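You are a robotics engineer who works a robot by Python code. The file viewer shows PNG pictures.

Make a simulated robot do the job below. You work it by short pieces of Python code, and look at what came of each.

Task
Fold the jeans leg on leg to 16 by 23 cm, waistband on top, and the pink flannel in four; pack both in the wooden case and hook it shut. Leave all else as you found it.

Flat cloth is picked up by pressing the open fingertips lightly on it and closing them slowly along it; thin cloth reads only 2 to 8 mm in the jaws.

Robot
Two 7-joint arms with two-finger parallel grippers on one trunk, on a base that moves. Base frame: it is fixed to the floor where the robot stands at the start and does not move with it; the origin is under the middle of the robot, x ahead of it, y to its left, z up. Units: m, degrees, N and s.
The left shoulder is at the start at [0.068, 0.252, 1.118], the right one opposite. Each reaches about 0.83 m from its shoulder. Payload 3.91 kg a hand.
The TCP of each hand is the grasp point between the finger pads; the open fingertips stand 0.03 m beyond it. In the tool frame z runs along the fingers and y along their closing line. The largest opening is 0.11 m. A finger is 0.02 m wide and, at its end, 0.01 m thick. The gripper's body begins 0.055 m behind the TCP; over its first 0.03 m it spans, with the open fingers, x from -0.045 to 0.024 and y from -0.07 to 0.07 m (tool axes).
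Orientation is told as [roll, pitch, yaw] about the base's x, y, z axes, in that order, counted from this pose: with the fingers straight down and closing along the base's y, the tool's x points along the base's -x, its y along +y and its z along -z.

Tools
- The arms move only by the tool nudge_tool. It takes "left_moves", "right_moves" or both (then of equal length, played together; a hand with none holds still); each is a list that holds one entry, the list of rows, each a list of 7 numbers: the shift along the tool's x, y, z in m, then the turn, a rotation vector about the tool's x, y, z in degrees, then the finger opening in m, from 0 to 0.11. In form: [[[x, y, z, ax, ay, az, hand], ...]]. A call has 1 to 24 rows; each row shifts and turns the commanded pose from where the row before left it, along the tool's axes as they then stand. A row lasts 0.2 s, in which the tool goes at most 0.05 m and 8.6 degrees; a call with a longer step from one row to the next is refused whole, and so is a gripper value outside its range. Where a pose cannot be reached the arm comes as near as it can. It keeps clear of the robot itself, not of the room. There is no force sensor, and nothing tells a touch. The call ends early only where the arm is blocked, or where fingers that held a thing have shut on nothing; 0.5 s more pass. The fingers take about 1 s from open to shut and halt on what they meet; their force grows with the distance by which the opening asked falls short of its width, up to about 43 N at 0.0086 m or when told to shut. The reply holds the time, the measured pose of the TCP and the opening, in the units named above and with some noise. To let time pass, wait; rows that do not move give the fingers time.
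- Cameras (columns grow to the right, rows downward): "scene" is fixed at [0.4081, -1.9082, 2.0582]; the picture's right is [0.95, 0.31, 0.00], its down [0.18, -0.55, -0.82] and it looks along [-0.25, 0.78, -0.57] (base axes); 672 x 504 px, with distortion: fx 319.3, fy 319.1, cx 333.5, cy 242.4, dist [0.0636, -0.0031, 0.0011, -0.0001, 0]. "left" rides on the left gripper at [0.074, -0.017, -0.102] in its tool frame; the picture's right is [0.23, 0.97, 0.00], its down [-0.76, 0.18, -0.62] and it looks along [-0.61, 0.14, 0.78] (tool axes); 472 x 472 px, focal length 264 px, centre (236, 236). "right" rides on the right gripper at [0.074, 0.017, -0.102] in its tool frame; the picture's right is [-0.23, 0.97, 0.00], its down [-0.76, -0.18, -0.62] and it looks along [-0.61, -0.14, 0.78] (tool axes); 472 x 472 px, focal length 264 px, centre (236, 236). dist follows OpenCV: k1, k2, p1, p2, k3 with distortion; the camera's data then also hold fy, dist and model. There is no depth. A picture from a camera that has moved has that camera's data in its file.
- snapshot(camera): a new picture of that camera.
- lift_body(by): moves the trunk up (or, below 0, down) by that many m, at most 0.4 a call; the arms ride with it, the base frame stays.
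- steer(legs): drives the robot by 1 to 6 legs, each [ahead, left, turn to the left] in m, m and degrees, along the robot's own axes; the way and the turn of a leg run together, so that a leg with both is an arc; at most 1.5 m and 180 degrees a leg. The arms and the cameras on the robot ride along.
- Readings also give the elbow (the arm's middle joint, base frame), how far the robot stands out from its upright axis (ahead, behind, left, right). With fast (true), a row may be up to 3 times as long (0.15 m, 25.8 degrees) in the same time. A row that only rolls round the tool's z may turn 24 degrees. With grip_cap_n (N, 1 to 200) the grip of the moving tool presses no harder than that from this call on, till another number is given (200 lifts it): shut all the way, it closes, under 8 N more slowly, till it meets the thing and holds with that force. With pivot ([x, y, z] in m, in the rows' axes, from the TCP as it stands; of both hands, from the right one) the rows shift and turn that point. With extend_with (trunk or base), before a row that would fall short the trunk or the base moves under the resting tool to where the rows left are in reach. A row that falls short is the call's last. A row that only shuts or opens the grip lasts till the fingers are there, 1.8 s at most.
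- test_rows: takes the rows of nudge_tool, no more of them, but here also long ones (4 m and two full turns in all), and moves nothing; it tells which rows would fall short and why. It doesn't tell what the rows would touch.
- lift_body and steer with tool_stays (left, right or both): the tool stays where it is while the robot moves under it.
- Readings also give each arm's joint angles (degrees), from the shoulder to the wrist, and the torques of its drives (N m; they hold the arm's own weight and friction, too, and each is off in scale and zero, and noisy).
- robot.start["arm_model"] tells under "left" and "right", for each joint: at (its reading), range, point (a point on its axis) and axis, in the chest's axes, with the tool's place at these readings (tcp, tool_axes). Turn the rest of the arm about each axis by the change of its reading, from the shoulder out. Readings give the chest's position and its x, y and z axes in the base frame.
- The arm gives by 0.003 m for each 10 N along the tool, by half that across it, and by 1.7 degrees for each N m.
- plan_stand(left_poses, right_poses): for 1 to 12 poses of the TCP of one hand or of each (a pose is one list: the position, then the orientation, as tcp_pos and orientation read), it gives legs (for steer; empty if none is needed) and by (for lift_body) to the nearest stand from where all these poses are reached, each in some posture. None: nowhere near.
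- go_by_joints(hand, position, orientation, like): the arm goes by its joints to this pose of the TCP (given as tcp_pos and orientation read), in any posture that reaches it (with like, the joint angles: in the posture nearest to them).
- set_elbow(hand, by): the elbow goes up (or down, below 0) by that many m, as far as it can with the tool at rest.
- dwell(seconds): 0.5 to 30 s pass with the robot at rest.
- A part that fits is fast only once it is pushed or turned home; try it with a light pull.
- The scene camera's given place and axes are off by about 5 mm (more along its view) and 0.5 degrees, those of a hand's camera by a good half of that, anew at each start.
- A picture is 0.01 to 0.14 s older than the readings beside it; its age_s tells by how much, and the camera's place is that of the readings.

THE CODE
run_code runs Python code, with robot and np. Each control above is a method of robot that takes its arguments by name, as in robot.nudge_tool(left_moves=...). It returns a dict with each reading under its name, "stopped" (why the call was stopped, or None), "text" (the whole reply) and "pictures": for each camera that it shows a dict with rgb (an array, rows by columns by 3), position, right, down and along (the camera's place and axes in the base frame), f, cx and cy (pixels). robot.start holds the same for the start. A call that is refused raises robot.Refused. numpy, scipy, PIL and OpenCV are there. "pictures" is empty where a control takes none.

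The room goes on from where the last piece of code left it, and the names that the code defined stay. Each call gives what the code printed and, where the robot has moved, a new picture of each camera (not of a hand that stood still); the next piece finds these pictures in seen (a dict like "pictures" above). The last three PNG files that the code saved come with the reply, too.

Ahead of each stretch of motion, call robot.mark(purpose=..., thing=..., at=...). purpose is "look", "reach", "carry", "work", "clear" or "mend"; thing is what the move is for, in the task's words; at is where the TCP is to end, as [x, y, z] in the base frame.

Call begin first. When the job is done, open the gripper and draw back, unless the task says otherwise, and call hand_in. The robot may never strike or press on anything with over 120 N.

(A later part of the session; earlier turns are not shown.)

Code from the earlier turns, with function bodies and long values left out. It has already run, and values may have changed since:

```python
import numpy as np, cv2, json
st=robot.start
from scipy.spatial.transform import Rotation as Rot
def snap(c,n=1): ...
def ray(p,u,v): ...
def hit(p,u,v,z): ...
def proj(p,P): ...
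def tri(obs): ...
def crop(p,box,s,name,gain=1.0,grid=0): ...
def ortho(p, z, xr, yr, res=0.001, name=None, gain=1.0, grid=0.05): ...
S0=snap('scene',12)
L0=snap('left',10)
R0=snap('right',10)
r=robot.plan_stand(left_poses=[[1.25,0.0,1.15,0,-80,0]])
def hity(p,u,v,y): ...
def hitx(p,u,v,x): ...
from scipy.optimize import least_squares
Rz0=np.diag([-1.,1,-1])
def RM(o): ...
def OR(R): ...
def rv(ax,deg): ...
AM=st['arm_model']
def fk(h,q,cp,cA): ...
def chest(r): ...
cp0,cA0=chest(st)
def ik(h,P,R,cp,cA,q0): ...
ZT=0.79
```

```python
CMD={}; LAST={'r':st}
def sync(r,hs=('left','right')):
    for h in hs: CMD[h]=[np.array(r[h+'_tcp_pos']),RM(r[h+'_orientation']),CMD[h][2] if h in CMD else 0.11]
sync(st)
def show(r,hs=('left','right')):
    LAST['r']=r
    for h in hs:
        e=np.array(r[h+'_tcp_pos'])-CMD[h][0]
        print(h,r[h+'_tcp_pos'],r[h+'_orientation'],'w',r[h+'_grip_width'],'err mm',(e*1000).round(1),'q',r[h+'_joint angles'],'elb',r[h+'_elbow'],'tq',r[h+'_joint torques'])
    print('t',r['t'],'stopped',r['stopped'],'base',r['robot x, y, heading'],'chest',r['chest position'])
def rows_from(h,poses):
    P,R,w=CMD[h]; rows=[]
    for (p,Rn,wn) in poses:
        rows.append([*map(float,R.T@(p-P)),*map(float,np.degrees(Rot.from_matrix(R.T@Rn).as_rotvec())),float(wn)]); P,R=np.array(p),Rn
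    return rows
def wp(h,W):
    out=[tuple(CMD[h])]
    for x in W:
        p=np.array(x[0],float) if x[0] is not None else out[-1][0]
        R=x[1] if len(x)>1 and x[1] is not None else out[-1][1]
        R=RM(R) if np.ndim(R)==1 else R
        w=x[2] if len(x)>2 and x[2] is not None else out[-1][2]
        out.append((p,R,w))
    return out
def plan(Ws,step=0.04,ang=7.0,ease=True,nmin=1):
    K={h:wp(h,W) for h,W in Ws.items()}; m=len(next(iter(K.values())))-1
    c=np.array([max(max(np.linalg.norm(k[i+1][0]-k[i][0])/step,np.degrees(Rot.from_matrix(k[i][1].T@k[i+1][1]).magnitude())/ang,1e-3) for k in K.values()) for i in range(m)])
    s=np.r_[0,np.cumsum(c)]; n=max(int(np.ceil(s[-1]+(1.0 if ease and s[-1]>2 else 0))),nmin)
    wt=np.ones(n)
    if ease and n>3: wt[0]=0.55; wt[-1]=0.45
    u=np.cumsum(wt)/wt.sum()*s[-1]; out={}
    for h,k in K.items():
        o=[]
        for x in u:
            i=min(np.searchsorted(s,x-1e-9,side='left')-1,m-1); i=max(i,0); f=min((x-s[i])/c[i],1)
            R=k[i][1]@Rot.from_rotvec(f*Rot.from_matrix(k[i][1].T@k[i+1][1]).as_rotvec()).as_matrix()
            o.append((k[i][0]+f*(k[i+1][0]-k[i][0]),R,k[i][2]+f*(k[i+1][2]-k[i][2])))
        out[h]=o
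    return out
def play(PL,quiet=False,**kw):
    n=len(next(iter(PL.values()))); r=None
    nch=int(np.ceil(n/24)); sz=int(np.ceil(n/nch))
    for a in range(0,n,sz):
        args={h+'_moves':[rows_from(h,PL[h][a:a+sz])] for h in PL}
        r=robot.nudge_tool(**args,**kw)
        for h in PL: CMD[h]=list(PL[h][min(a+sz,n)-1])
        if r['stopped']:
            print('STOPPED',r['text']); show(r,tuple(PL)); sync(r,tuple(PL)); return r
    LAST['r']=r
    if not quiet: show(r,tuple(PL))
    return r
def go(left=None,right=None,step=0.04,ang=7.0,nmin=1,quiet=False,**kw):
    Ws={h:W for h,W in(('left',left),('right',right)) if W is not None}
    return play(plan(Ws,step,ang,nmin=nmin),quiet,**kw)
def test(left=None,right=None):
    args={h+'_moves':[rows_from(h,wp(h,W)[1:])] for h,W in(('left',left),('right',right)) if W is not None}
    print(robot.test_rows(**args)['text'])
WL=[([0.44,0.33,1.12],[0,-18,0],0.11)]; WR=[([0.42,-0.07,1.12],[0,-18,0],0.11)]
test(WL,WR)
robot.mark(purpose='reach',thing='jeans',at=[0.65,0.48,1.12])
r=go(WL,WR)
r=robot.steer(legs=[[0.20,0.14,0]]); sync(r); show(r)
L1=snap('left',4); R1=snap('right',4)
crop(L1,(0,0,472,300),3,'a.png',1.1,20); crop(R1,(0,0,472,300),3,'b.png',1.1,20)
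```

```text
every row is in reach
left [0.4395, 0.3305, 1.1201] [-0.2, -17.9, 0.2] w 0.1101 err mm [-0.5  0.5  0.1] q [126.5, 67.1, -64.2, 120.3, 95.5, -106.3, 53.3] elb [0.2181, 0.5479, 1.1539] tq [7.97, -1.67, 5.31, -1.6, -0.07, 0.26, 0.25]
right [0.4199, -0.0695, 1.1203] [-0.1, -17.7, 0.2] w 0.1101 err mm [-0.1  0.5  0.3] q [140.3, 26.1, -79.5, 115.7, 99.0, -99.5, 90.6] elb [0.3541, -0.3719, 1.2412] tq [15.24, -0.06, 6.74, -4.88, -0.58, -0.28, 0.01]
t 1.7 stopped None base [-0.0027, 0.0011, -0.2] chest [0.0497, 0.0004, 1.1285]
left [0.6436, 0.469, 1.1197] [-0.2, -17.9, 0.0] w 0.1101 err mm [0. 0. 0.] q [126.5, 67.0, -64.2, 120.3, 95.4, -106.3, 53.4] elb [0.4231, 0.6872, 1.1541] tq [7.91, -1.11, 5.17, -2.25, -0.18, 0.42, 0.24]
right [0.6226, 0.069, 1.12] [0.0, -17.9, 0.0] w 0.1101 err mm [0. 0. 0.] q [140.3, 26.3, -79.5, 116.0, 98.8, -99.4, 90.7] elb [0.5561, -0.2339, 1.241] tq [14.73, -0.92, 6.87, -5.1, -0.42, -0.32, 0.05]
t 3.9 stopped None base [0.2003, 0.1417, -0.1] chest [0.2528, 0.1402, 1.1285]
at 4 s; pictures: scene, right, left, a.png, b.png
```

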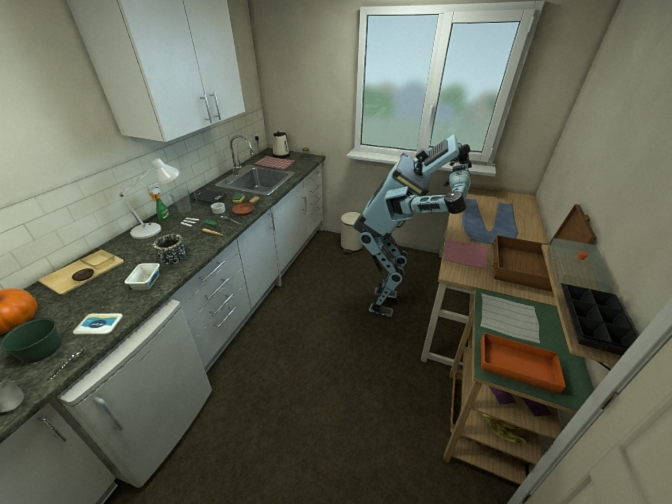

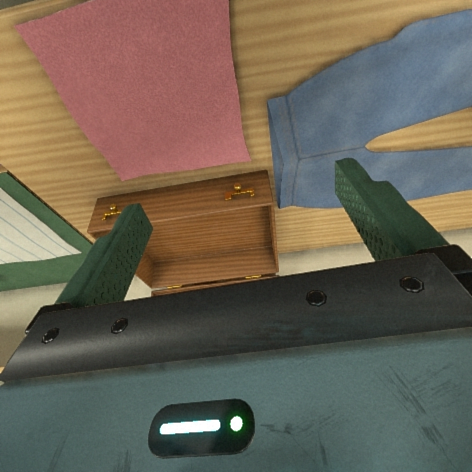

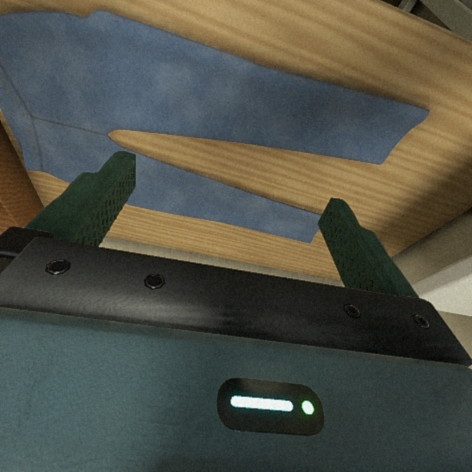

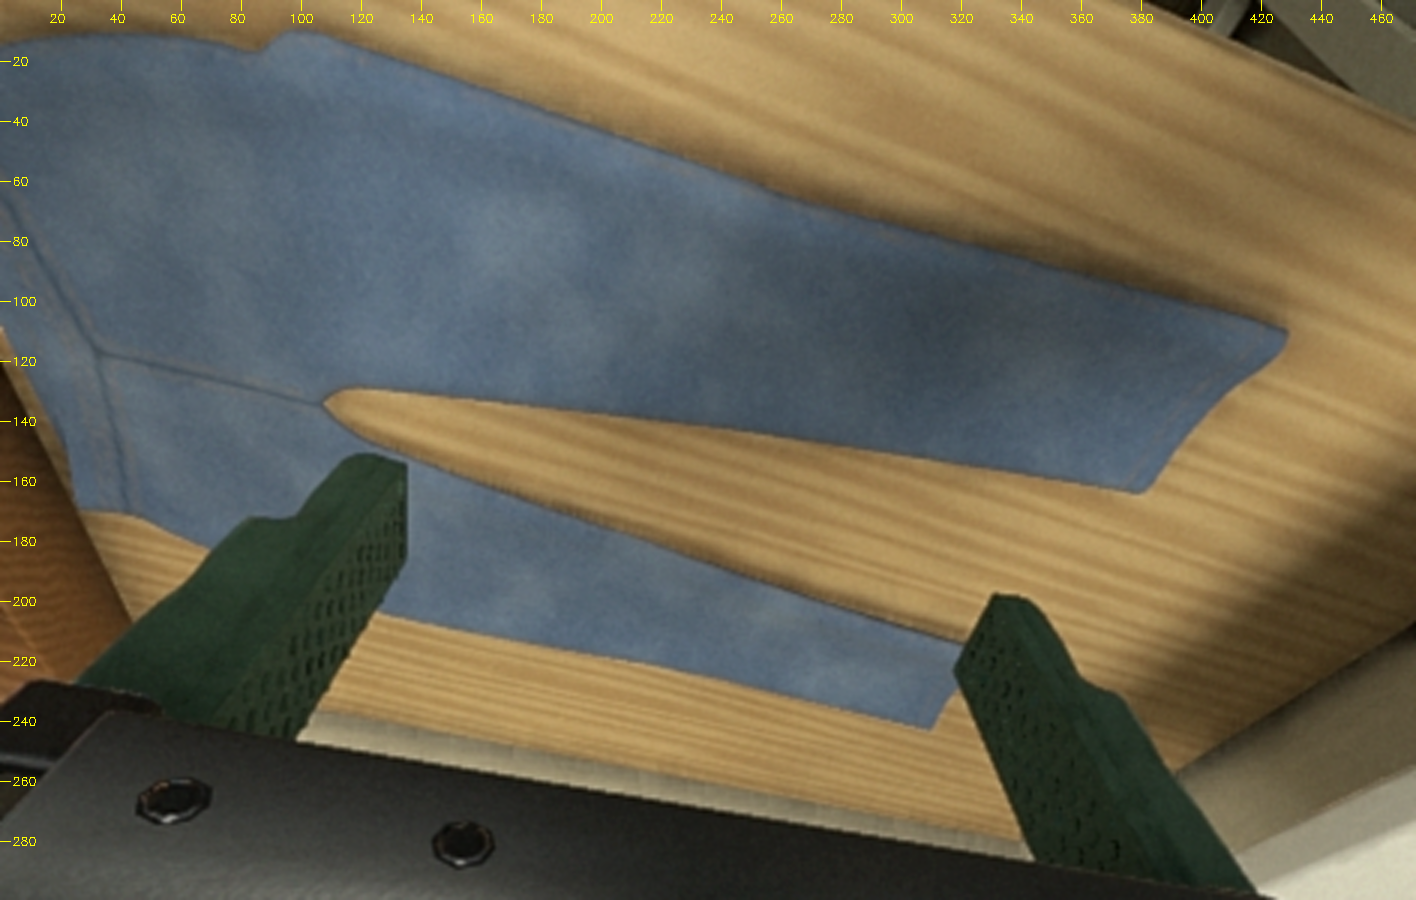

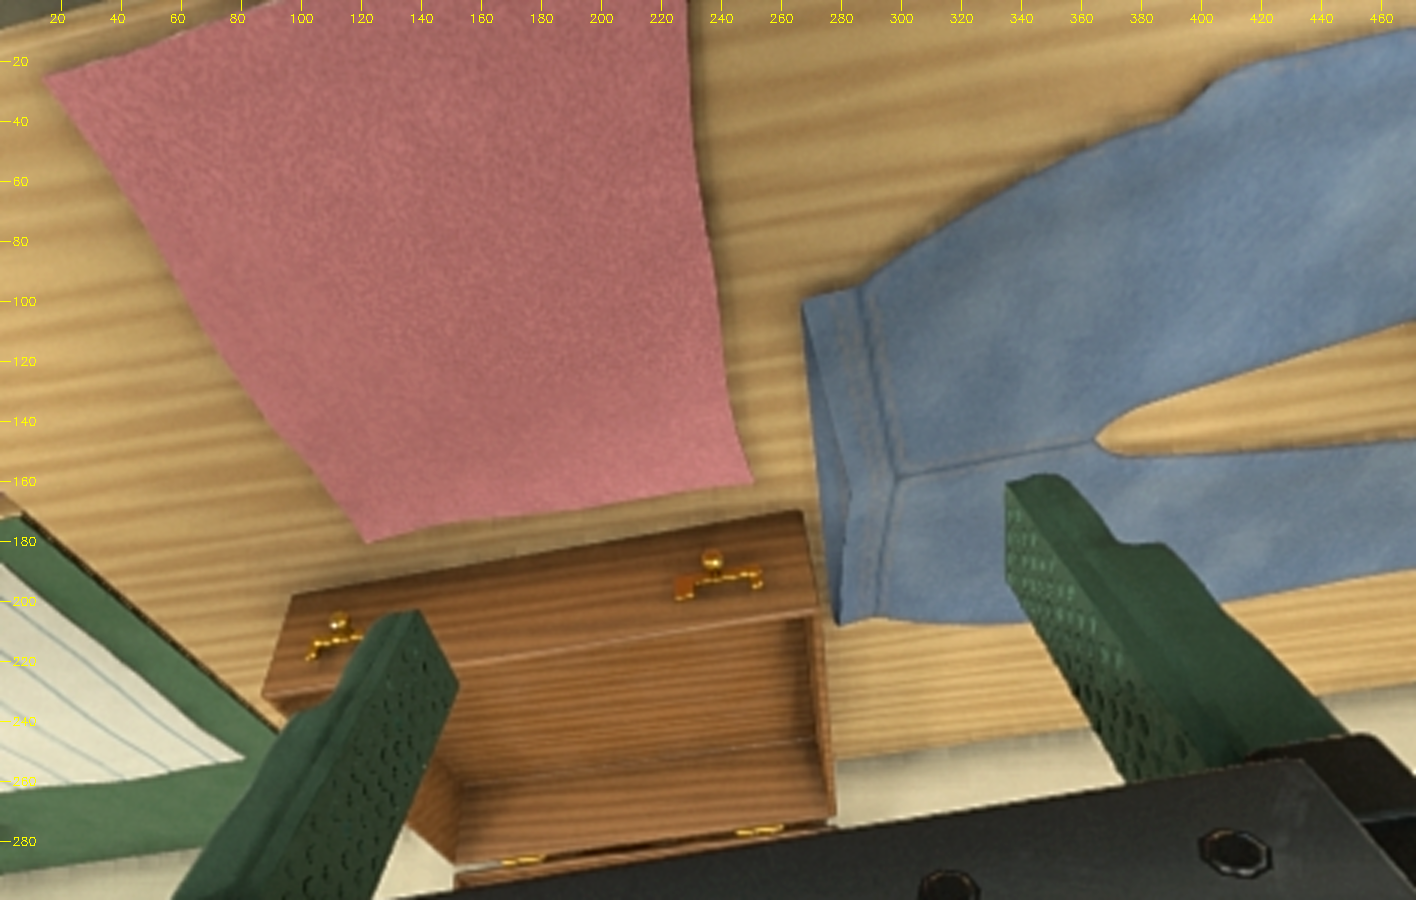

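```python
for n,a,b in [('crotch',(107,134),(364,145.5)),('band',(33,117),(299,159)),('farwaist',(25,169.5),(279,207.5)),('notch',(85,17),(390,39)),('farband',(42,170),(292,205))]:
    print(n,tri([(L1,*a),(R1,*b)]))
R1=snap('right',10)
crop(R1,(205,160,285,220),14,'c.png',1.2,10)
ortho(L1,0.795,(0.55,1.25),(0.05,1.05),0.001,'a.png',1.2)
ortho(R1,0.793,(0.55,1.25),(-0.35,0.65),0.001,'b.png',1.2)
```

```text
crotch (array([0.86383309, 0.26998136, 0.81788673]), [array([-0. ,  0.5]), array([ 0. , -0.5])])
band (array([0.86129505, 0.15558236, 0.81963012]), [array([0. , 0.3]), array([ 0. , -0.2])])
farwaist (array([0.97157105, 0.10761811, 0.8364891 ]), [array([ 0.2, -1.1]), array([0.2, 1. ])])
notch (array([0.6999396 , 0.2733767 , 0.81700693]), [array([0. , 1.2]), array([ 0.2, -1.1])])
farband (array([0.97158547, 0.13572379, 0.83299061]), [array([-0. ,  0.3]), array([-0. , -0.3])])
at 4 s; pictures: c.png, a.png, b.png
```

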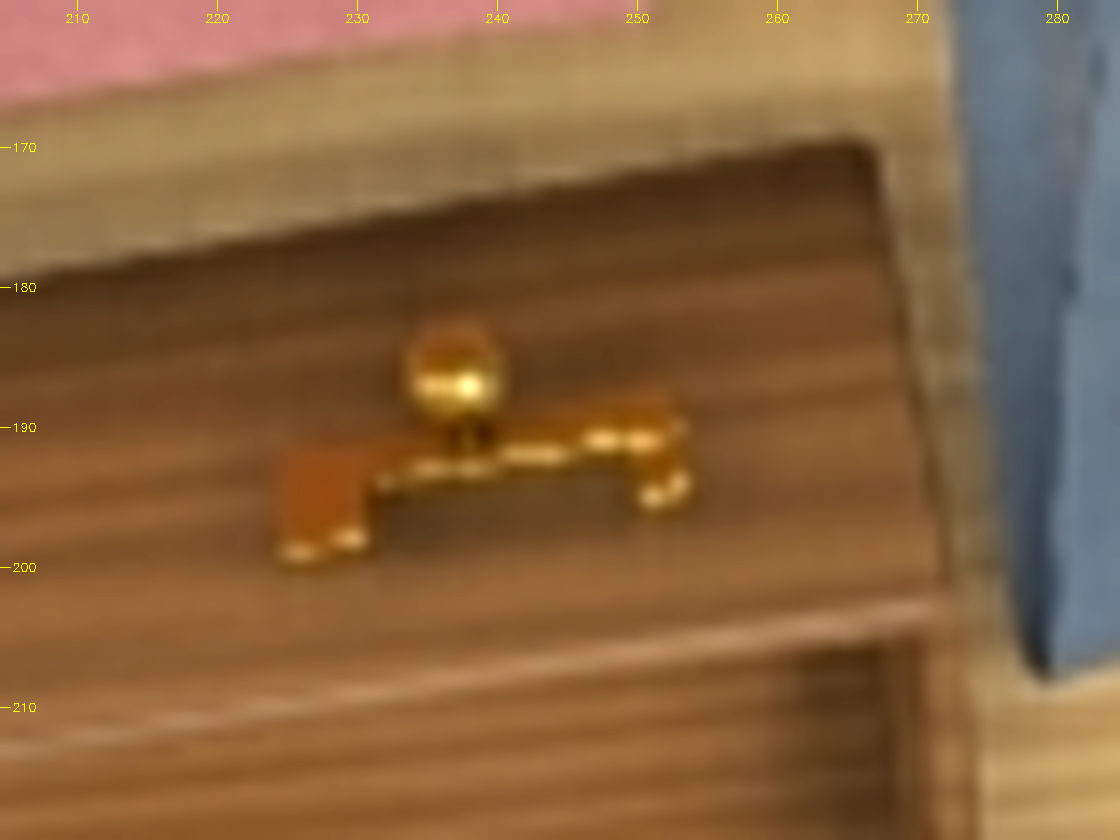

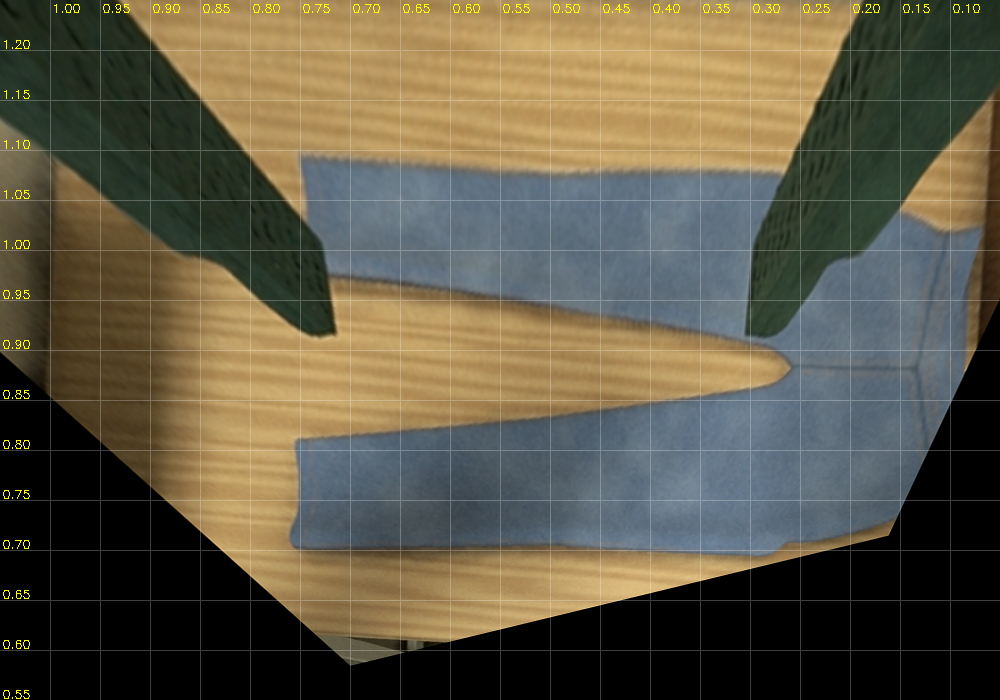

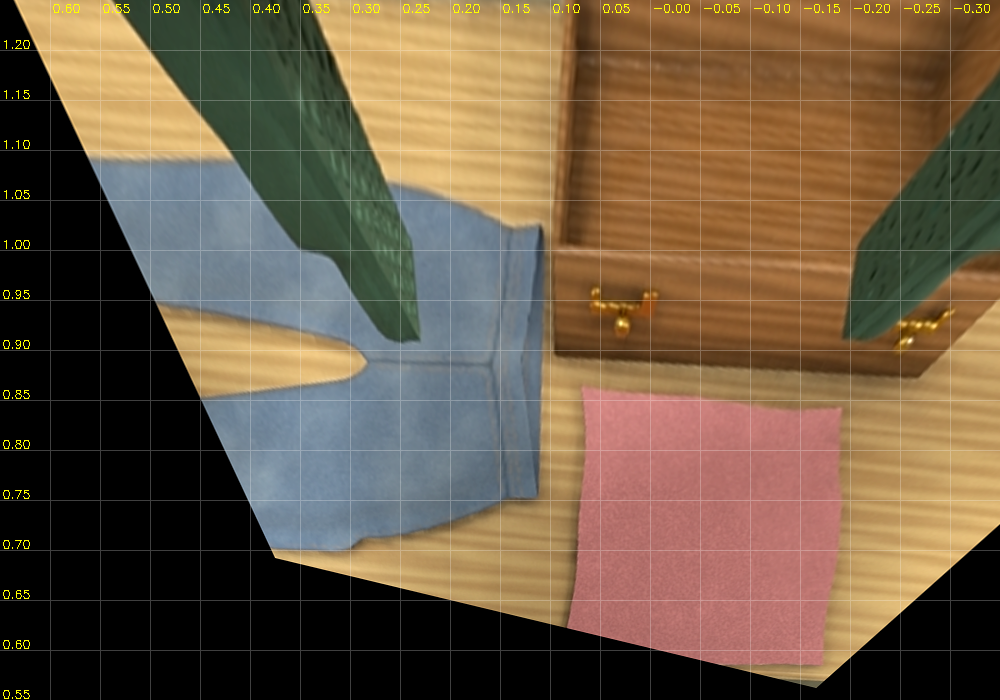

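```python
crop(L1,(360,0,472,70),10,'a.png',1.3,10)
crop(R1,(0,0,100,60),10,'b.png',1.3,10)
# photometric match of cloth and wood
def ncc(z,xr,yr):
    a=ortho(L1,z,xr,yr,0.001,grid=0).astype(float).mean(2); b=ortho(R1,z,xr,yr,0.001,grid=0).astype(float).mean(2)
    a=cv2.GaussianBlur(a,(0,0),2)-cv2.GaussianBlur(a,(0,0),15); b=cv2.GaussianBlur(b,(0,0),2)-cv2.GaussianBlur(b,(0,0),15)
    res=cv2.matchTemplate(a.astype(np.float32),b[10:-10,10:-10].astype(np.float32),cv2.TM_CCOEFF_NORMED); i=np.unravel_index(res.argmax(),res.shape); return round(float(res.max()),3),np.array(i)-10
for z in np.arange(0.80,0.83,0.005): print(round(z,3),ncc(z,(0.72,0.84),(0.19,0.36)))
```

```text
0.8 (0.547, array([ 4, 10]))
0.805 (0.836, array([ 3, 10]))
0.81 (0.924, array([3, 8]))
0.815 (0.923, array([3, 3]))
0.82 (0.922, array([ 2, -1]))
0.825 (0.896, array([ 3, -6]))
at 4 s; pictures: a.png, b.png
```

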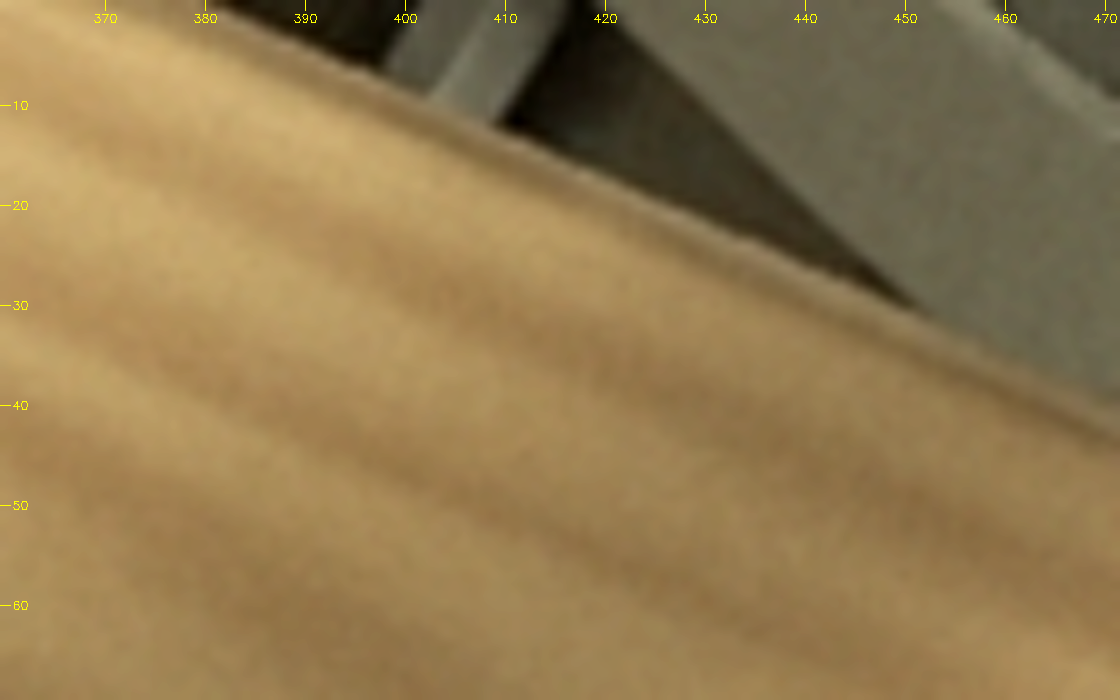

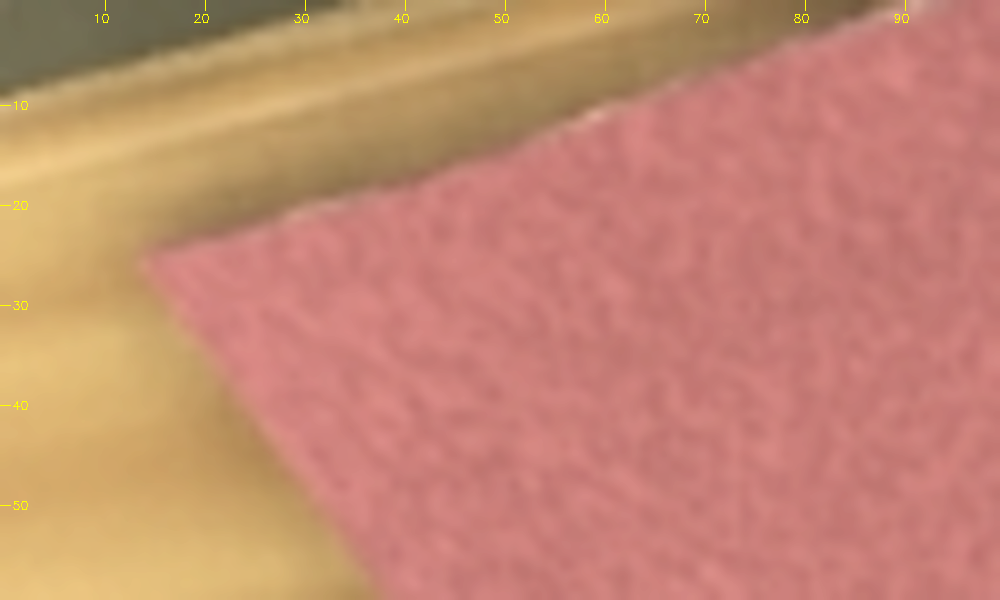

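```python
obs=[(L0,106,236),(L0,200,255),(L0,300,276),(R0,128,294),(R0,200,283.5),(R0,260,275),(L1,400,14),(L1,440,31),(L1,470,44),(R1,2,14.5),(R1,30,8),(R1,55,2)]
def f(x): return [hit(p,u,v,x[0])[0]-(x[1]+x[2]*hit(p,u,v,x[0])[1]) for p,u,v in obs]
s=least_squares(f,[0.8,0.58,0.03]); print(s.x,(s.fun*1000).round(1))
a=ortho(L1,0.818,(0.6,1.15),(0.05,0.85),0.0007,'a.png',1.2)
b=ortho(R1,0.818,(0.55,1.25),(-0.35,0.55),0.0008,'b.png',1.2)
for n,u,v in [('near cuff outer',429,111),('near cuff inner',381,163.5),('far cuff outer',309.5,242.5)]: print(n,hit(L1,u,v,0.816).round(3))
for n,u,v in [('near waist',267,100),('far waist',279,207.5)]: print(n,hit(R1,u,v,0.818).round(3))
for n,u,v in [('case bl',267,169.5),('case br',97,198)]: print(n,hit(R1,u,v,0.80).round(3))
for n,u,v in [('rim l',272,202.5),('rim r',87,231),('back l',278,271),('back r',151,286)]: print(n,[hit(R1,u,v,z).round(3) for z in (0.87,0.88,0.89)])
print(tri([(R1,272,202.5),(S0,496.5,235)]),tri([(R1,87,231),(S0,497.5,267)]),tri([(R1,97,198),(S0,494,277.5)]))
```

```text
[0.79018649 0.58347236 0.05024296] [ 3.4  1.2  0.   0.8 -1.7 -3.1 -0.6 -0.6 -0.4 -0.3  0.4  0.8]
near cuff outer [0.695 0.741 0.816]
near cuff inner [0.795 0.739 0.816]
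far cuff outer [1.064 0.734 0.816]
near waist [0.739 0.112 0.818]
far waist [0.991 0.109 0.818]
case bl [0.889 0.096 0.8  ]
case br [ 0.867 -0.262  0.8  ]
rim l [array([0.907, 0.094, 0.87 ]), array([0.895, 0.094, 0.88 ]), array([0.884, 0.093, 0.89 ])]
rim r [array([ 0.883, -0.278,  0.87 ]), array([ 0.872, -0.267,  0.88 ]), array([ 0.861, -0.256,  0.89 ])]
back l [array([1.206, 0.08 , 0.87 ]), array([1.185, 0.08 , 0.88 ]), array([1.164, 0.08 , 0.89 ])]
back r [array([ 1.172, -0.289,  0.87 ]), array([ 1.152, -0.277,  0.88 ]), array([ 1.131, -0.266,  0.89 ])]
(array([0.88068475, 0.0923177 , 0.88728992]), [array([-1. , -2.1]), array([ 0.5, -0.4])]) (array([ 0.85906043, -0.25843362,  0.88601678]), [array([-1.3, -2. ]), array([ 0.8, -0.3])]) (array([ 0.86021983, -0.25702622,  0.80447796]), [array([-0.5, -0.8]), array([ 0.3, -0.1])])
at 4 s; pictures: a.png, b.png
```

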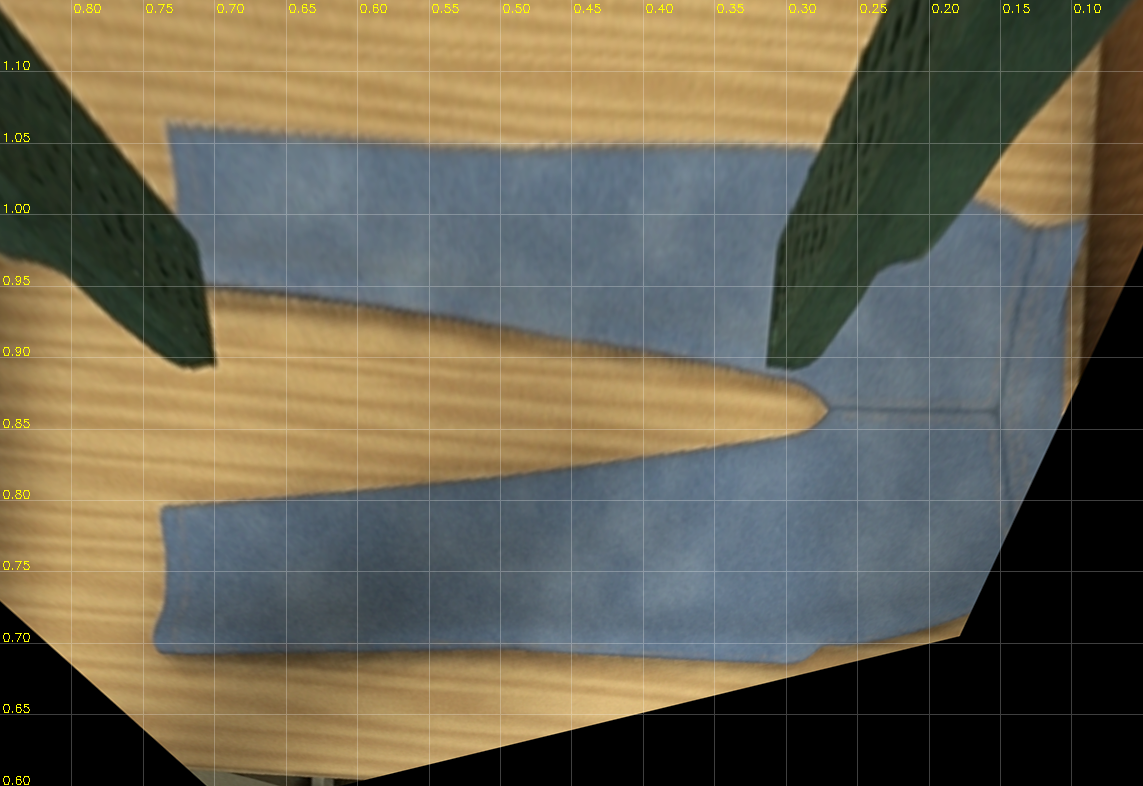

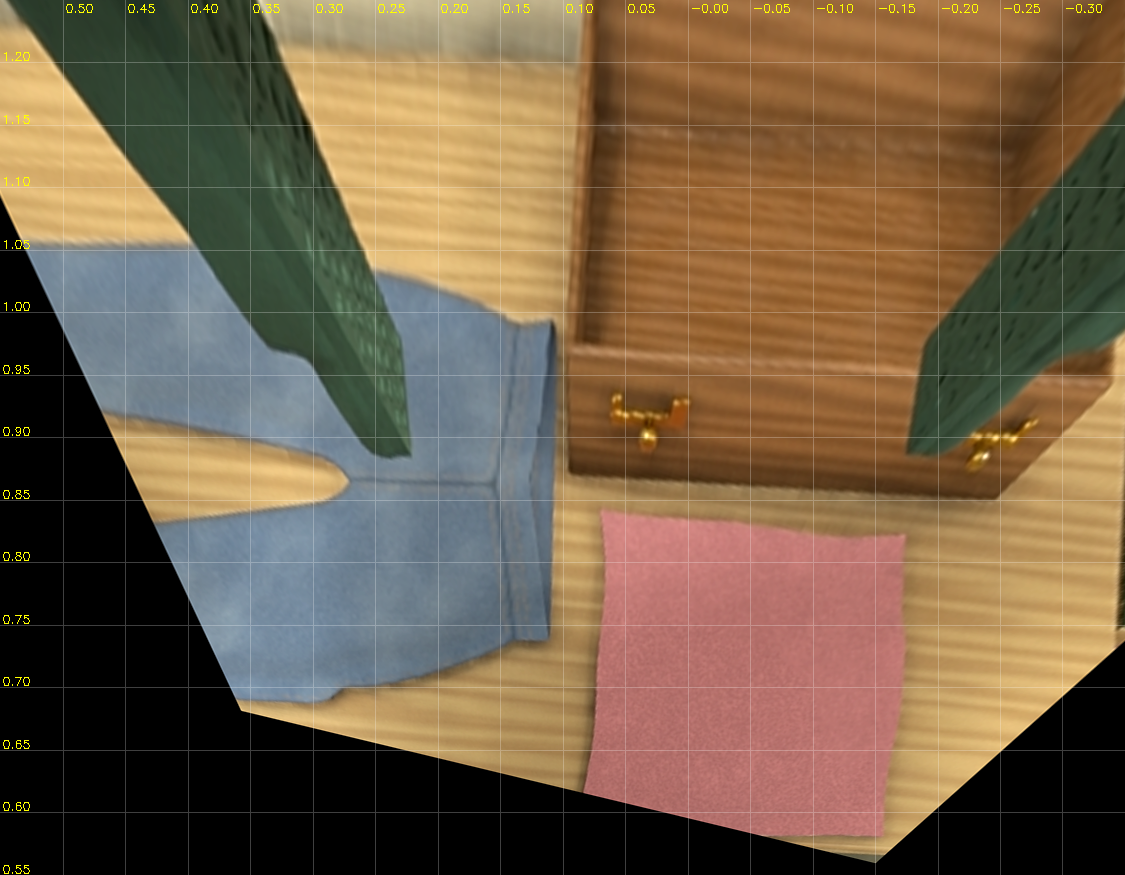

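```python
def Rt(yaw,tx=0,ty=0):  # fingers down, yawed, then leaned: tx>0 -> fingers point toward +x, ty>0 -> toward +y
    return rv([1,0,0],ty)@rv([0,1,0],-tx)@RM([0,0,yaw])
def chk(h,poses,b,dz=0,q=None,verbose=True):
    cp=np.array([b[0]+0.0525,b[1],1.1285+dz]); cA=cA0
    if len(b)>2:
        Rb=rv([0,0,1],b[2]); cp=np.array([b[0],b[1],0])+Rb@np.array([0.0525,0,1.1285+dz]); cA=Rb@cA0
    q=np.array(LAST['r'][h+'_joint angles']) if q is None else q
    for P,R in poses:
        q,e,el=ik(h,np.array(P),R,cp,cA,q)
        if verbose: print(h,np.round(P,2),'e%.1f'%e,q.round(0),el.round(2))
    return q
for b in [(0.43,0.30),(0.45,0.33)]:
    print(b)
    chk('left',[([0.95,0.66,1.0],Rt(-45,10)),([1.04,0.68,0.84],Rt(-90)),([0.87,0.68,0.97],Rt(-90,20)),([0.70,0.68,0.85],Rt(-90,45))],b)
    chk('right',[([0.93,0.2,1.0],Rt(45,10)),([1.0,0.18,0.84],Rt(90)),([0.87,0.18,0.94],Rt(90,20)),([0.72,0.18,0.85],Rt(90,45))],b)
```

```text
(0.43, 0.3)
left [0.95 0.66 1.  ] e0.0 [115.  64. -74. 105.  85. -95.  -4.] [0.67 0.84 1.12]
left [1.04 0.68 0.84] e0.0 [105.  46. -82.  69.  82. -85. -67.] [0.75 0.77 1.06]
left [0.87 0.68 0.97] e0.0 [110.  83. -75. 129.  79. -82. -44.] [0.57 0.88 1.12]
left [0.7  0.68 0.85] e55.4 [ 111.  123. -132.  142.    3.  -17.  -24.] [0.34 0.84 1.12]
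right [0.93 0.2  1.  ] e0.0 [127.  30. -89. 107.  89. -91.  32.] [ 0.8  -0.09  1.17]
right [1.   0.18 0.84] e0.0 [113.  24. -97.  81.  86. -80. -32.] [ 0.81 -0.06  1.08]
right [0.87 0.18 0.94] e0.0 [120.  37. -92. 129.  71. -89.   2.] [ 0.78 -0.13  1.13]
right [0.72 0.18 0.85] e48.4 [ 135.  -21. -140.  142.   52.  -93.   85.] [0.8  0.19 1.18]
(0.45, 0.33)
left [0.95 0.66 1.  ] e0.0 [115.  63. -74. 112.  86. -96.   3.] [0.7  0.87 1.12]
left [1.04 0.68 0.84] e0.0 [104.  47. -83.  78.  81. -85. -60.] [0.76 0.81 1.06]
left [0.87 0.68 0.97] e0.0 [110.  81. -75. 135.  78. -84. -37.] [0.6  0.91 1.12]
left [0.7  0.68 0.85] e74.4 [ 119.  130. -145.  142.   -7.  -12.  -25.] [0.32 0.85 1.09]
right [0.93 0.2  1.  ] e0.0 [127.  36. -88. 113.  90. -91.  32.] [ 0.8  -0.09  1.16]
right [1.   0.18 0.84] e0.0 [113.  30. -97.  89.  85. -80. -31.] [ 0.82 -0.06  1.09]
right [0.87 0.18 0.94] e0.0 [120.  43. -92. 135.  70. -89.   2.] [ 0.78 -0.13  1.13]
right [0.72 0.18 0.85] e69.3 [ 124.  -21. -143.  142.   52. -105.   89.] [0.83 0.21 1.13]
at 4 s; pictures: none, as the robot has not moved
```

```python
for b in [(0.38,0.34),(0.37,0.38),(0.385,0.30)]:
    print(b)
    chk('left',[([0.95,0.66,1.0],Rt(-45,10)),([1.04,0.68,0.835],Rt(-90)),([0.87,0.68,0.97],Rt(-90,15)),([0.79,0.68,0.90],Rt(-90,25)),([0.71,0.68,0.85],Rt(-90,35))],b)
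    chk('right',[([0.93,0.2,1.0],Rt(45,10)),([1.0,0.18,0.835],Rt(90)),([0.87,0.18,0.94],Rt(90,15)),([0.79,0.18,0.90],Rt(90,25)),([0.73,0.18,0.85],Rt(90,35))],b)
```

```text
(0.38, 0.34)
left [0.95 0.66 1.  ] e0.0 [117.  53. -76.  95.  83. -95.  -4.] [0.68 0.84 1.12]
left [1.04 0.68 0.84] e0.0 [106.  33. -82.  51.  81. -84. -72.] [0.74 0.75 1.06]
left [0.87 0.68 0.97] e0.0 [111.  68. -75. 118.  80. -89. -41.] [0.6  0.89 1.11]
left [0.79 0.68 0.9 ] e0.0 [101.  83. -82. 140.  59. -72. -29.] [0.52 0.92 1.1 ]
left [0.71 0.68 0.85] e50.2 [ 144.   99. -145.  142.   41.  -52.  -34.] [0.43 0.92 1.08]
right [0.93 0.2  1.  ] e0.0 [127.  33. -90.  98.  89. -90.  20.] [ 0.74 -0.07  1.16]
right [1.   0.18 0.84] e0.0 [112.  23. -95.  68.  87. -80. -45.] [ 0.77 -0.01  1.08]
right [0.87 0.18 0.94] e0.0 [120.  42. -91. 118.  76. -86. -13.] [ 0.72 -0.11  1.13]
right [0.79 0.18 0.9 ] e0.0 [113.  45. -95. 139.  56. -89.   5.] [ 0.7  -0.13  1.09]
right [0.73 0.18 0.85] e36.1 [  71.   37.  -74.  142.   21. -112.   -7.] [ 0.65 -0.09  0.92]
(0.37, 0.38)
left [0.95 0.66 1.  ] e0.0 [117.  47. -77.  94.  83. -95.   0.] [0.69 0.86 1.12]
left [1.04 0.68 0.84] e0.0 [107.  27. -83.  48.  81. -84. -70.] [0.74 0.76 1.06]
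left [0.87 0.68 0.97] e0.0 [112.  62. -76. 117.  79. -90. -36.] [0.62 0.91 1.1 ]
left [0.79 0.68 0.9 ] e0.0 [101.  75. -81. 140.  57. -78. -22.] [0.55 0.95 1.09]
left [0.71 0.68 0.85] e57.1 [ 140.   78. -145.  142.   35.  -54.  -10.] [0.53 0.95 1.13]
right [0.93 0.2  1.  ] e0.0 [127.  38. -90.  97.  89. -89.  15.] [ 0.72 -0.05  1.16]
right [1.   0.18 0.84] e0.0 [111.  26. -95.  66.  87. -80. -50.] [0.75 0.01 1.08]
right [0.87 0.18 0.94] e0.0 [119.  48. -90. 117.  77. -85. -20.] [ 0.69 -0.1   1.12]
right [0.79 0.18 0.9 ] e0.0 [112.  54. -94. 140.  56. -85.  -2.] [ 0.66 -0.12  1.09]
right [0.73 0.18 0.85] e41.6 [  62.   45.  -60.  142.   23. -105.  -18.] [ 0.59 -0.09  0.91]
(0.385, 0.3)
left [0.95 0.66 1.  ] e0.0 [116.  57. -75.  94.  84. -95.  -9.] [0.66 0.82 1.12]
left [1.04 0.68 0.84] e0.0 [106.  36. -82.  50.  82. -84. -76.] [0.74 0.72 1.06]
left [0.87 0.68 0.97] e0.0 [110.  74. -75. 116.  81. -87. -48.] [0.58 0.86 1.11]
left [0.79 0.68 0.9 ] e0.0 [102.  90. -84. 138.  62. -67. -37.] [0.48 0.88 1.11]
left [0.71 0.68 0.85] e34.7 [ 150.  116. -143.  142.   48.  -56.  -54.] [0.35 0.86 1.03]
right [0.93 0.2  1.  ] e0.0 [127.  27. -90.  96.  89. -90.  24.] [ 0.76 -0.08  1.17]
right [1.   0.18 0.84] e0.0 [112.  18. -96.  66.  87. -80. -41.] [ 0.78 -0.03  1.08]
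right [0.87 0.18 0.94] e0.0 [120.  35. -91. 116.  76. -87.  -8.] [ 0.74 -0.12  1.13]
right [0.79 0.18 0.9 ] e0.0 [115.  37. -97. 137.  57. -91.  12.] [ 0.74 -0.13  1.1 ]
right [0.73 0.18 0.85] e21.9 [  84.   31.  -88.  142.   25. -113.    8.] [ 0.7  -0.1   0.95]
at 4 s; pictures: none, as the robot has not moved
```

```python
robot.mark(purpose='reach',thing='jeans, far leg and far hip',at=[1.02,0.68,0.93])
r=robot.steer(legs=[[0.195,0.168,0]]); sync(r); show(r)
L2=snap('left',3); R2=snap('right',3)
WL=[([1.03,0.68,0.925],Rt(-91.5),0.045)]; WR=[([0.995,0.19,0.925],Rt(88),0.045)]
test(WL,WR)
```

```text
left [0.8355, 0.6383, 1.1197] [-0.2, -17.9, 0.3] w 0.1101 err mm [0. 0. 0.] q [126.5, 67.0, -64.2, 120.3, 95.4, -106.3, 53.4] elb [0.6139, 0.8549, 1.154] tq [7.99, -1.31, 5.26, -2.25, -0.2, 0.4, 0.24]
right [0.8169, 0.2381, 1.1198] [0.0, -17.9, 0.2] w 0.1101 err mm [0. 0. 0.] q [140.3, 26.3, -79.5, 116.0, 98.8, -99.4, 90.7] elb [0.7509, -0.065, 1.2411] tq [14.77, -0.62, 6.98, -4.36, -0.49, -0.29, 0.02]
t 6.4 stopped None base [0.394, 0.3093, -0.0] chest [0.4464, 0.3074, 1.1288]
every row is in reach
at 6 s; pictures: scene, right, left
```

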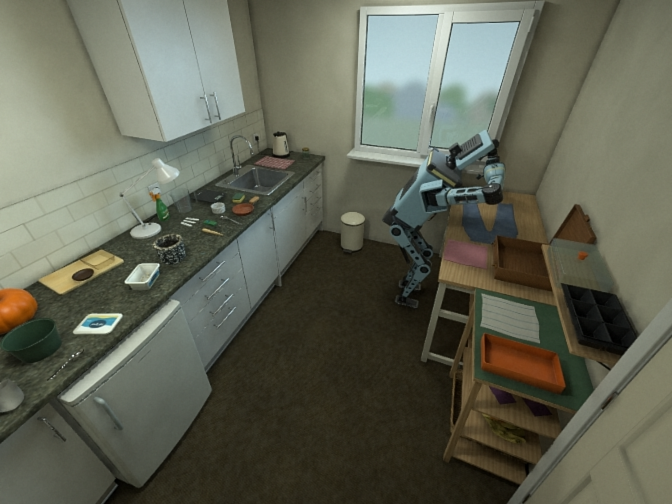

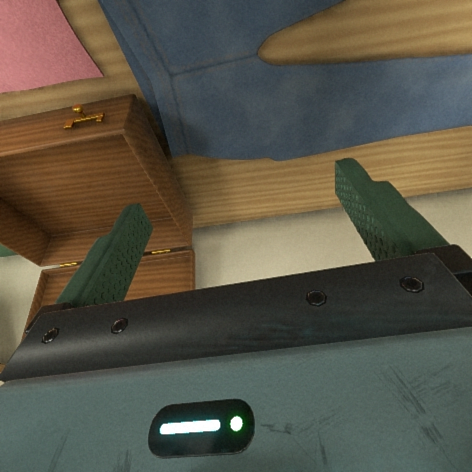

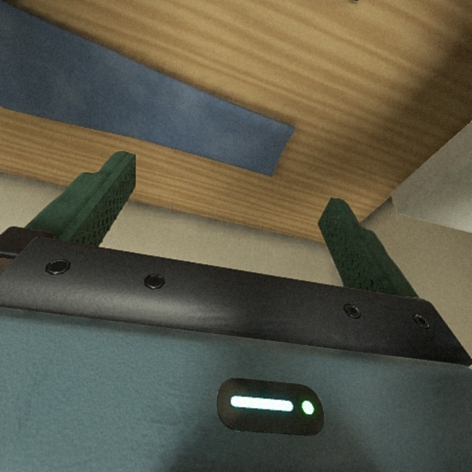

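```python
L2=snap('left',6); R2=snap('right',8)
crop(R2,(0,0,300,300),4,'a.png',1.3,20)
crop(L2,(200,80,472,300),4,'b.png',1.3,20)
ortho(R2,0.816,(0.8,1.25),(-0.1,0.6),0.0006,'c.png',1.4)
```

```text
at 6 s; pictures: a.png, b.png, c.png
```

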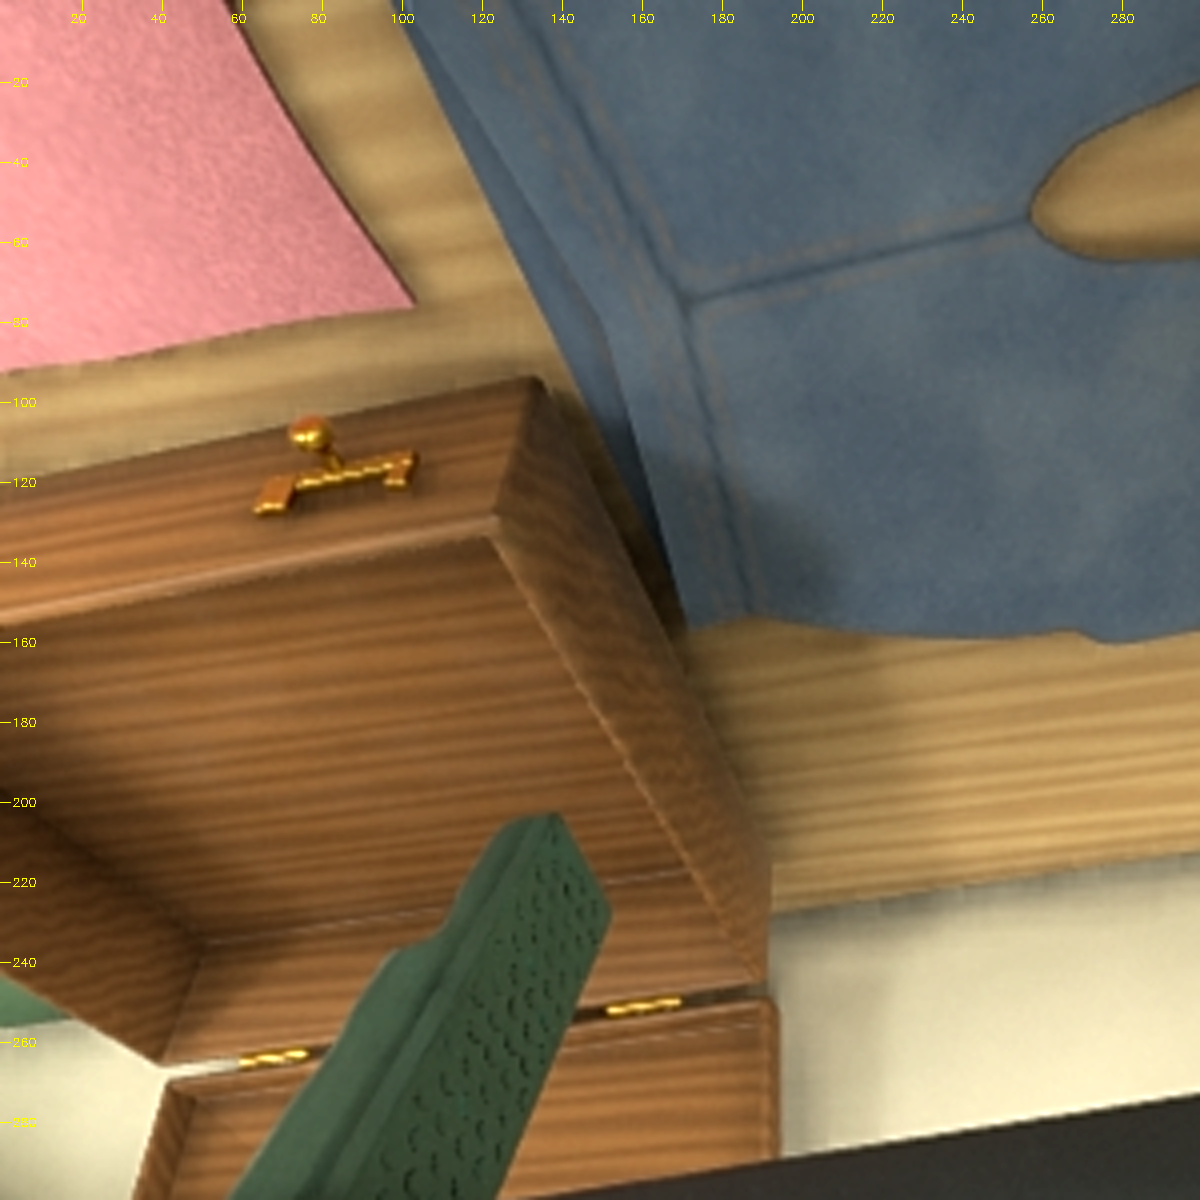

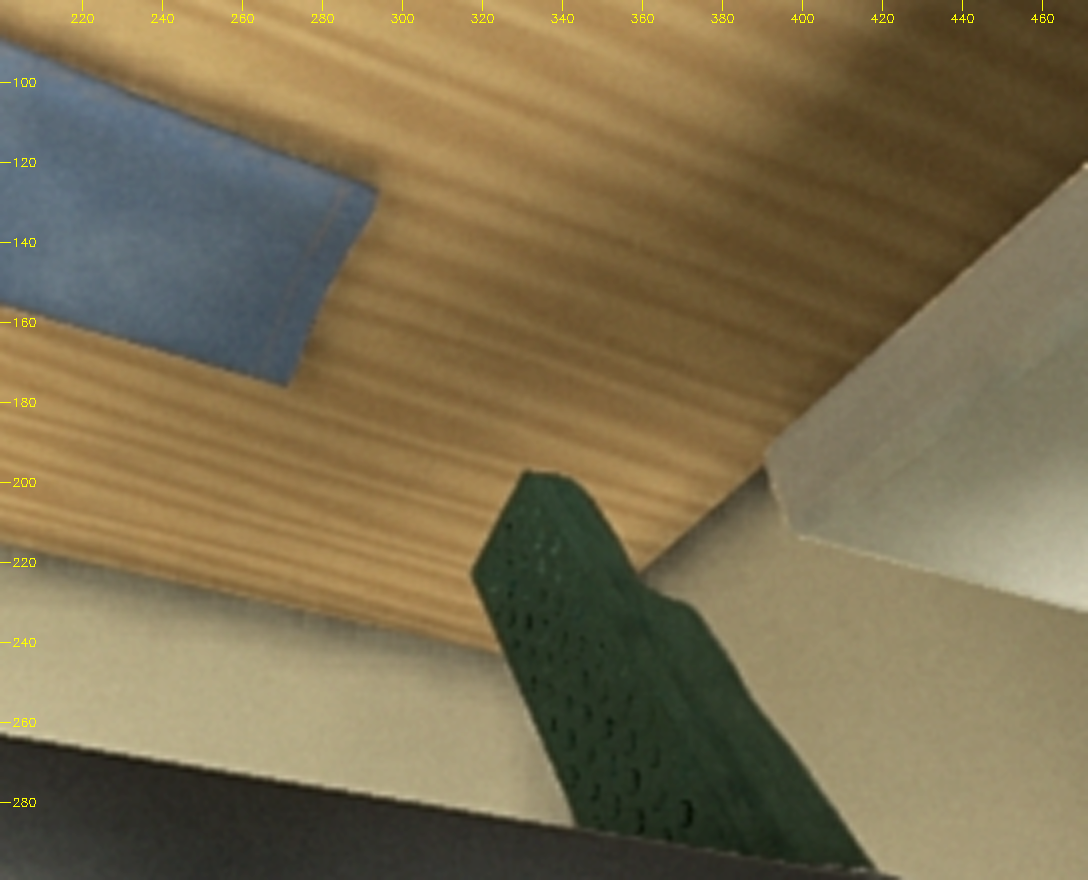

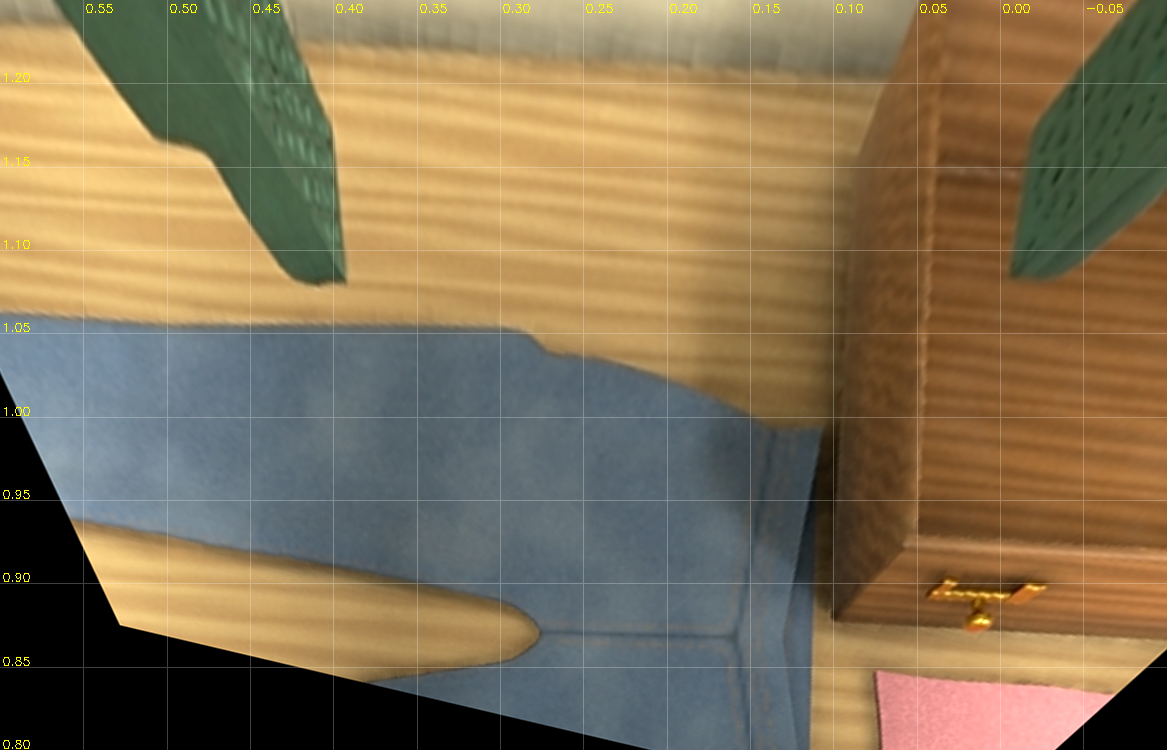

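```python
T={'crotch':[(R1,364,145.5),(R2,257,53),(L1,107,134)],'band':[(R1,299,159),(R2,171,74.5),(L1,33,117)],'farwaist':[(R1,279,207.5),(R2,171,157)],
'flannel corner':[(R1,250,160),(R2,103.5,76)],'case bottom':[(R1,267,169.5),(R2,134.5,93.5)],'rim':[(R1,272,202.5),(R2,123.5,129.5)],'knob':[(R1,237,186),(R2,77,107.5)],
'rim back r':[(R1,151,286),(R2,39,265.5)],'hinge l':[(R1,252.5,276.3),(R2,160.5,251)],'hinge r':[(R1,174,286.5),(R2,68,264)],
'cuff':[(L1,309.5,242.5),(L2,271,176)],'sill low':[(L2,390,194),(S0,494.5,176)],'sill top':[(L2,398,213),(S0,495,171)]}
for k,v in T.items():
    X,e=tri(v); print(k,X.round(4),e)
```

```text
crotch [0.8666 0.2722 0.8167] [array([0.8, 0.1]), array([-3.4, -1.6]), array([1.9, 1.7])]
band [0.8644 0.1572 0.8174] [array([0.7, 0.1]), array([-3.5, -1.1]), array([2.5, 1.4])]
farwaist [0.9884 0.1081 0.821 ] [array([-0.1,  0.3]), array([ 0.2, -0.4])]
flannel corner [0.8527 0.0683 0.8033] [array([ 0.2, -0.4]), array([-0.2,  0.5])]
case bottom [0.8836 0.0966 0.8047] [array([ 0.2, -0.4]), array([-0.2,  0.5])]
rim [0.8847 0.094  0.8882] [array([ 0.2, -0.4]), array([-0.2,  0.6])]
knob [0.8598 0.0379 0.8554] [array([ 0.2, -0.4]), array([-0.2,  0.5])]
rim back r [ 1.1424 -0.2721  0.8857] [array([-0.1,  0.4]), array([ 0.2, -0.5])]
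hinge l [1.1643 0.0112 0.8925] [array([ 0.1, -0.4]), array([-0.1,  0.4])]
hinge r [ 1.1558 -0.209   0.8893] [array([ 0.1, -0.5]), array([-0.2,  0.6])]
cuff [1.074  0.7389 0.8089] [array([-0.1,  0. ]), array([ 0.1, -0. ])]
sill low [0.8856 0.7935 1.0069] [array([ 0.5, -2.8]), array([ 0.3, -0.2])]
sill top [0.8724 0.7774 1.0505] [array([-0.1,  2.1]), array([-0.2,  0.2])]
at 6 s; pictures: none, as the robot has not moved
```

```python
lm=[([0.8847,0.094,0.8882],(496.5,235)),([0.8527,0.0683,0.8033],(486.5,246.3)),([1.072,0.738,0.811],(512.3,202.7)),([0.693,0.745,0.812],(462.2,196.3)),([0.8666,0.2722,0.8167],(489,230.5)),([0.862,-0.257,0.8045],(494,277.5)),([0.862,-0.258,0.887],(497.5,267)),([0.739,0.112,0.816],(469.5,240.5))]
def adj(p,x):
    q=dict(p); Rr=Rot.from_rotvec(x[:3]).as_matrix()
    for k in('right','down','along'): q[k]=Rr@p[k]
    q['position']=p['position']+x[3:6]; return q
def f(x): return np.r_[np.concatenate([proj(adj(S0,x),P)[0]-uv for P,uv in lm]),x[:3]/0.009*0.5,x[3:]/0.006*0.5]
s=least_squares(f,np.zeros(6)); print(s.x,s.fun.round(1)); SADJ=s.x
S0a=adj(S0,SADJ)
print(tri([(L2,390,194),(S0a,494.8,175.5)]),tri([(L2,398,213),(S0a,495.3,170.5)]))
crop(L1,(340,160,472,320),7,'a.png',1.5,20)
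crop(S0,(470,150,520,200),16,'b.png',1.0,10)
print(hit(L1,472,207,0.803),hit(L1,392,256,0.803),hit(L2,362,221,0.803))
```

```text
[-0.00163269  0.00182849 -0.00387209  0.00130602  0.00601238  0.00616486] [ 0.  -0.3  1.2  0.3  0.2  1.4 -0.5  1.1 -0.6 -1.1 -0.5  0.4  0.2  0.
 -0.  -1.9 -0.1  0.1 -0.2  0.1  0.5  0.5]
(array([0.89301812, 0.79835578, 1.00678858]), [array([-0.5,  3.2]), array([-0.4,  0.3])]) (array([0.88067733, 0.78404897, 1.04945238]), [array([-0.6,  8.6]), array([-0.8,  0.7])])
[0.85147526 0.99506578 0.803     ] [1.07184398 0.98174256 0.803     ] [1.15055761 0.98665654 0.803     ]
at 6 s; pictures: a.png, b.png
```

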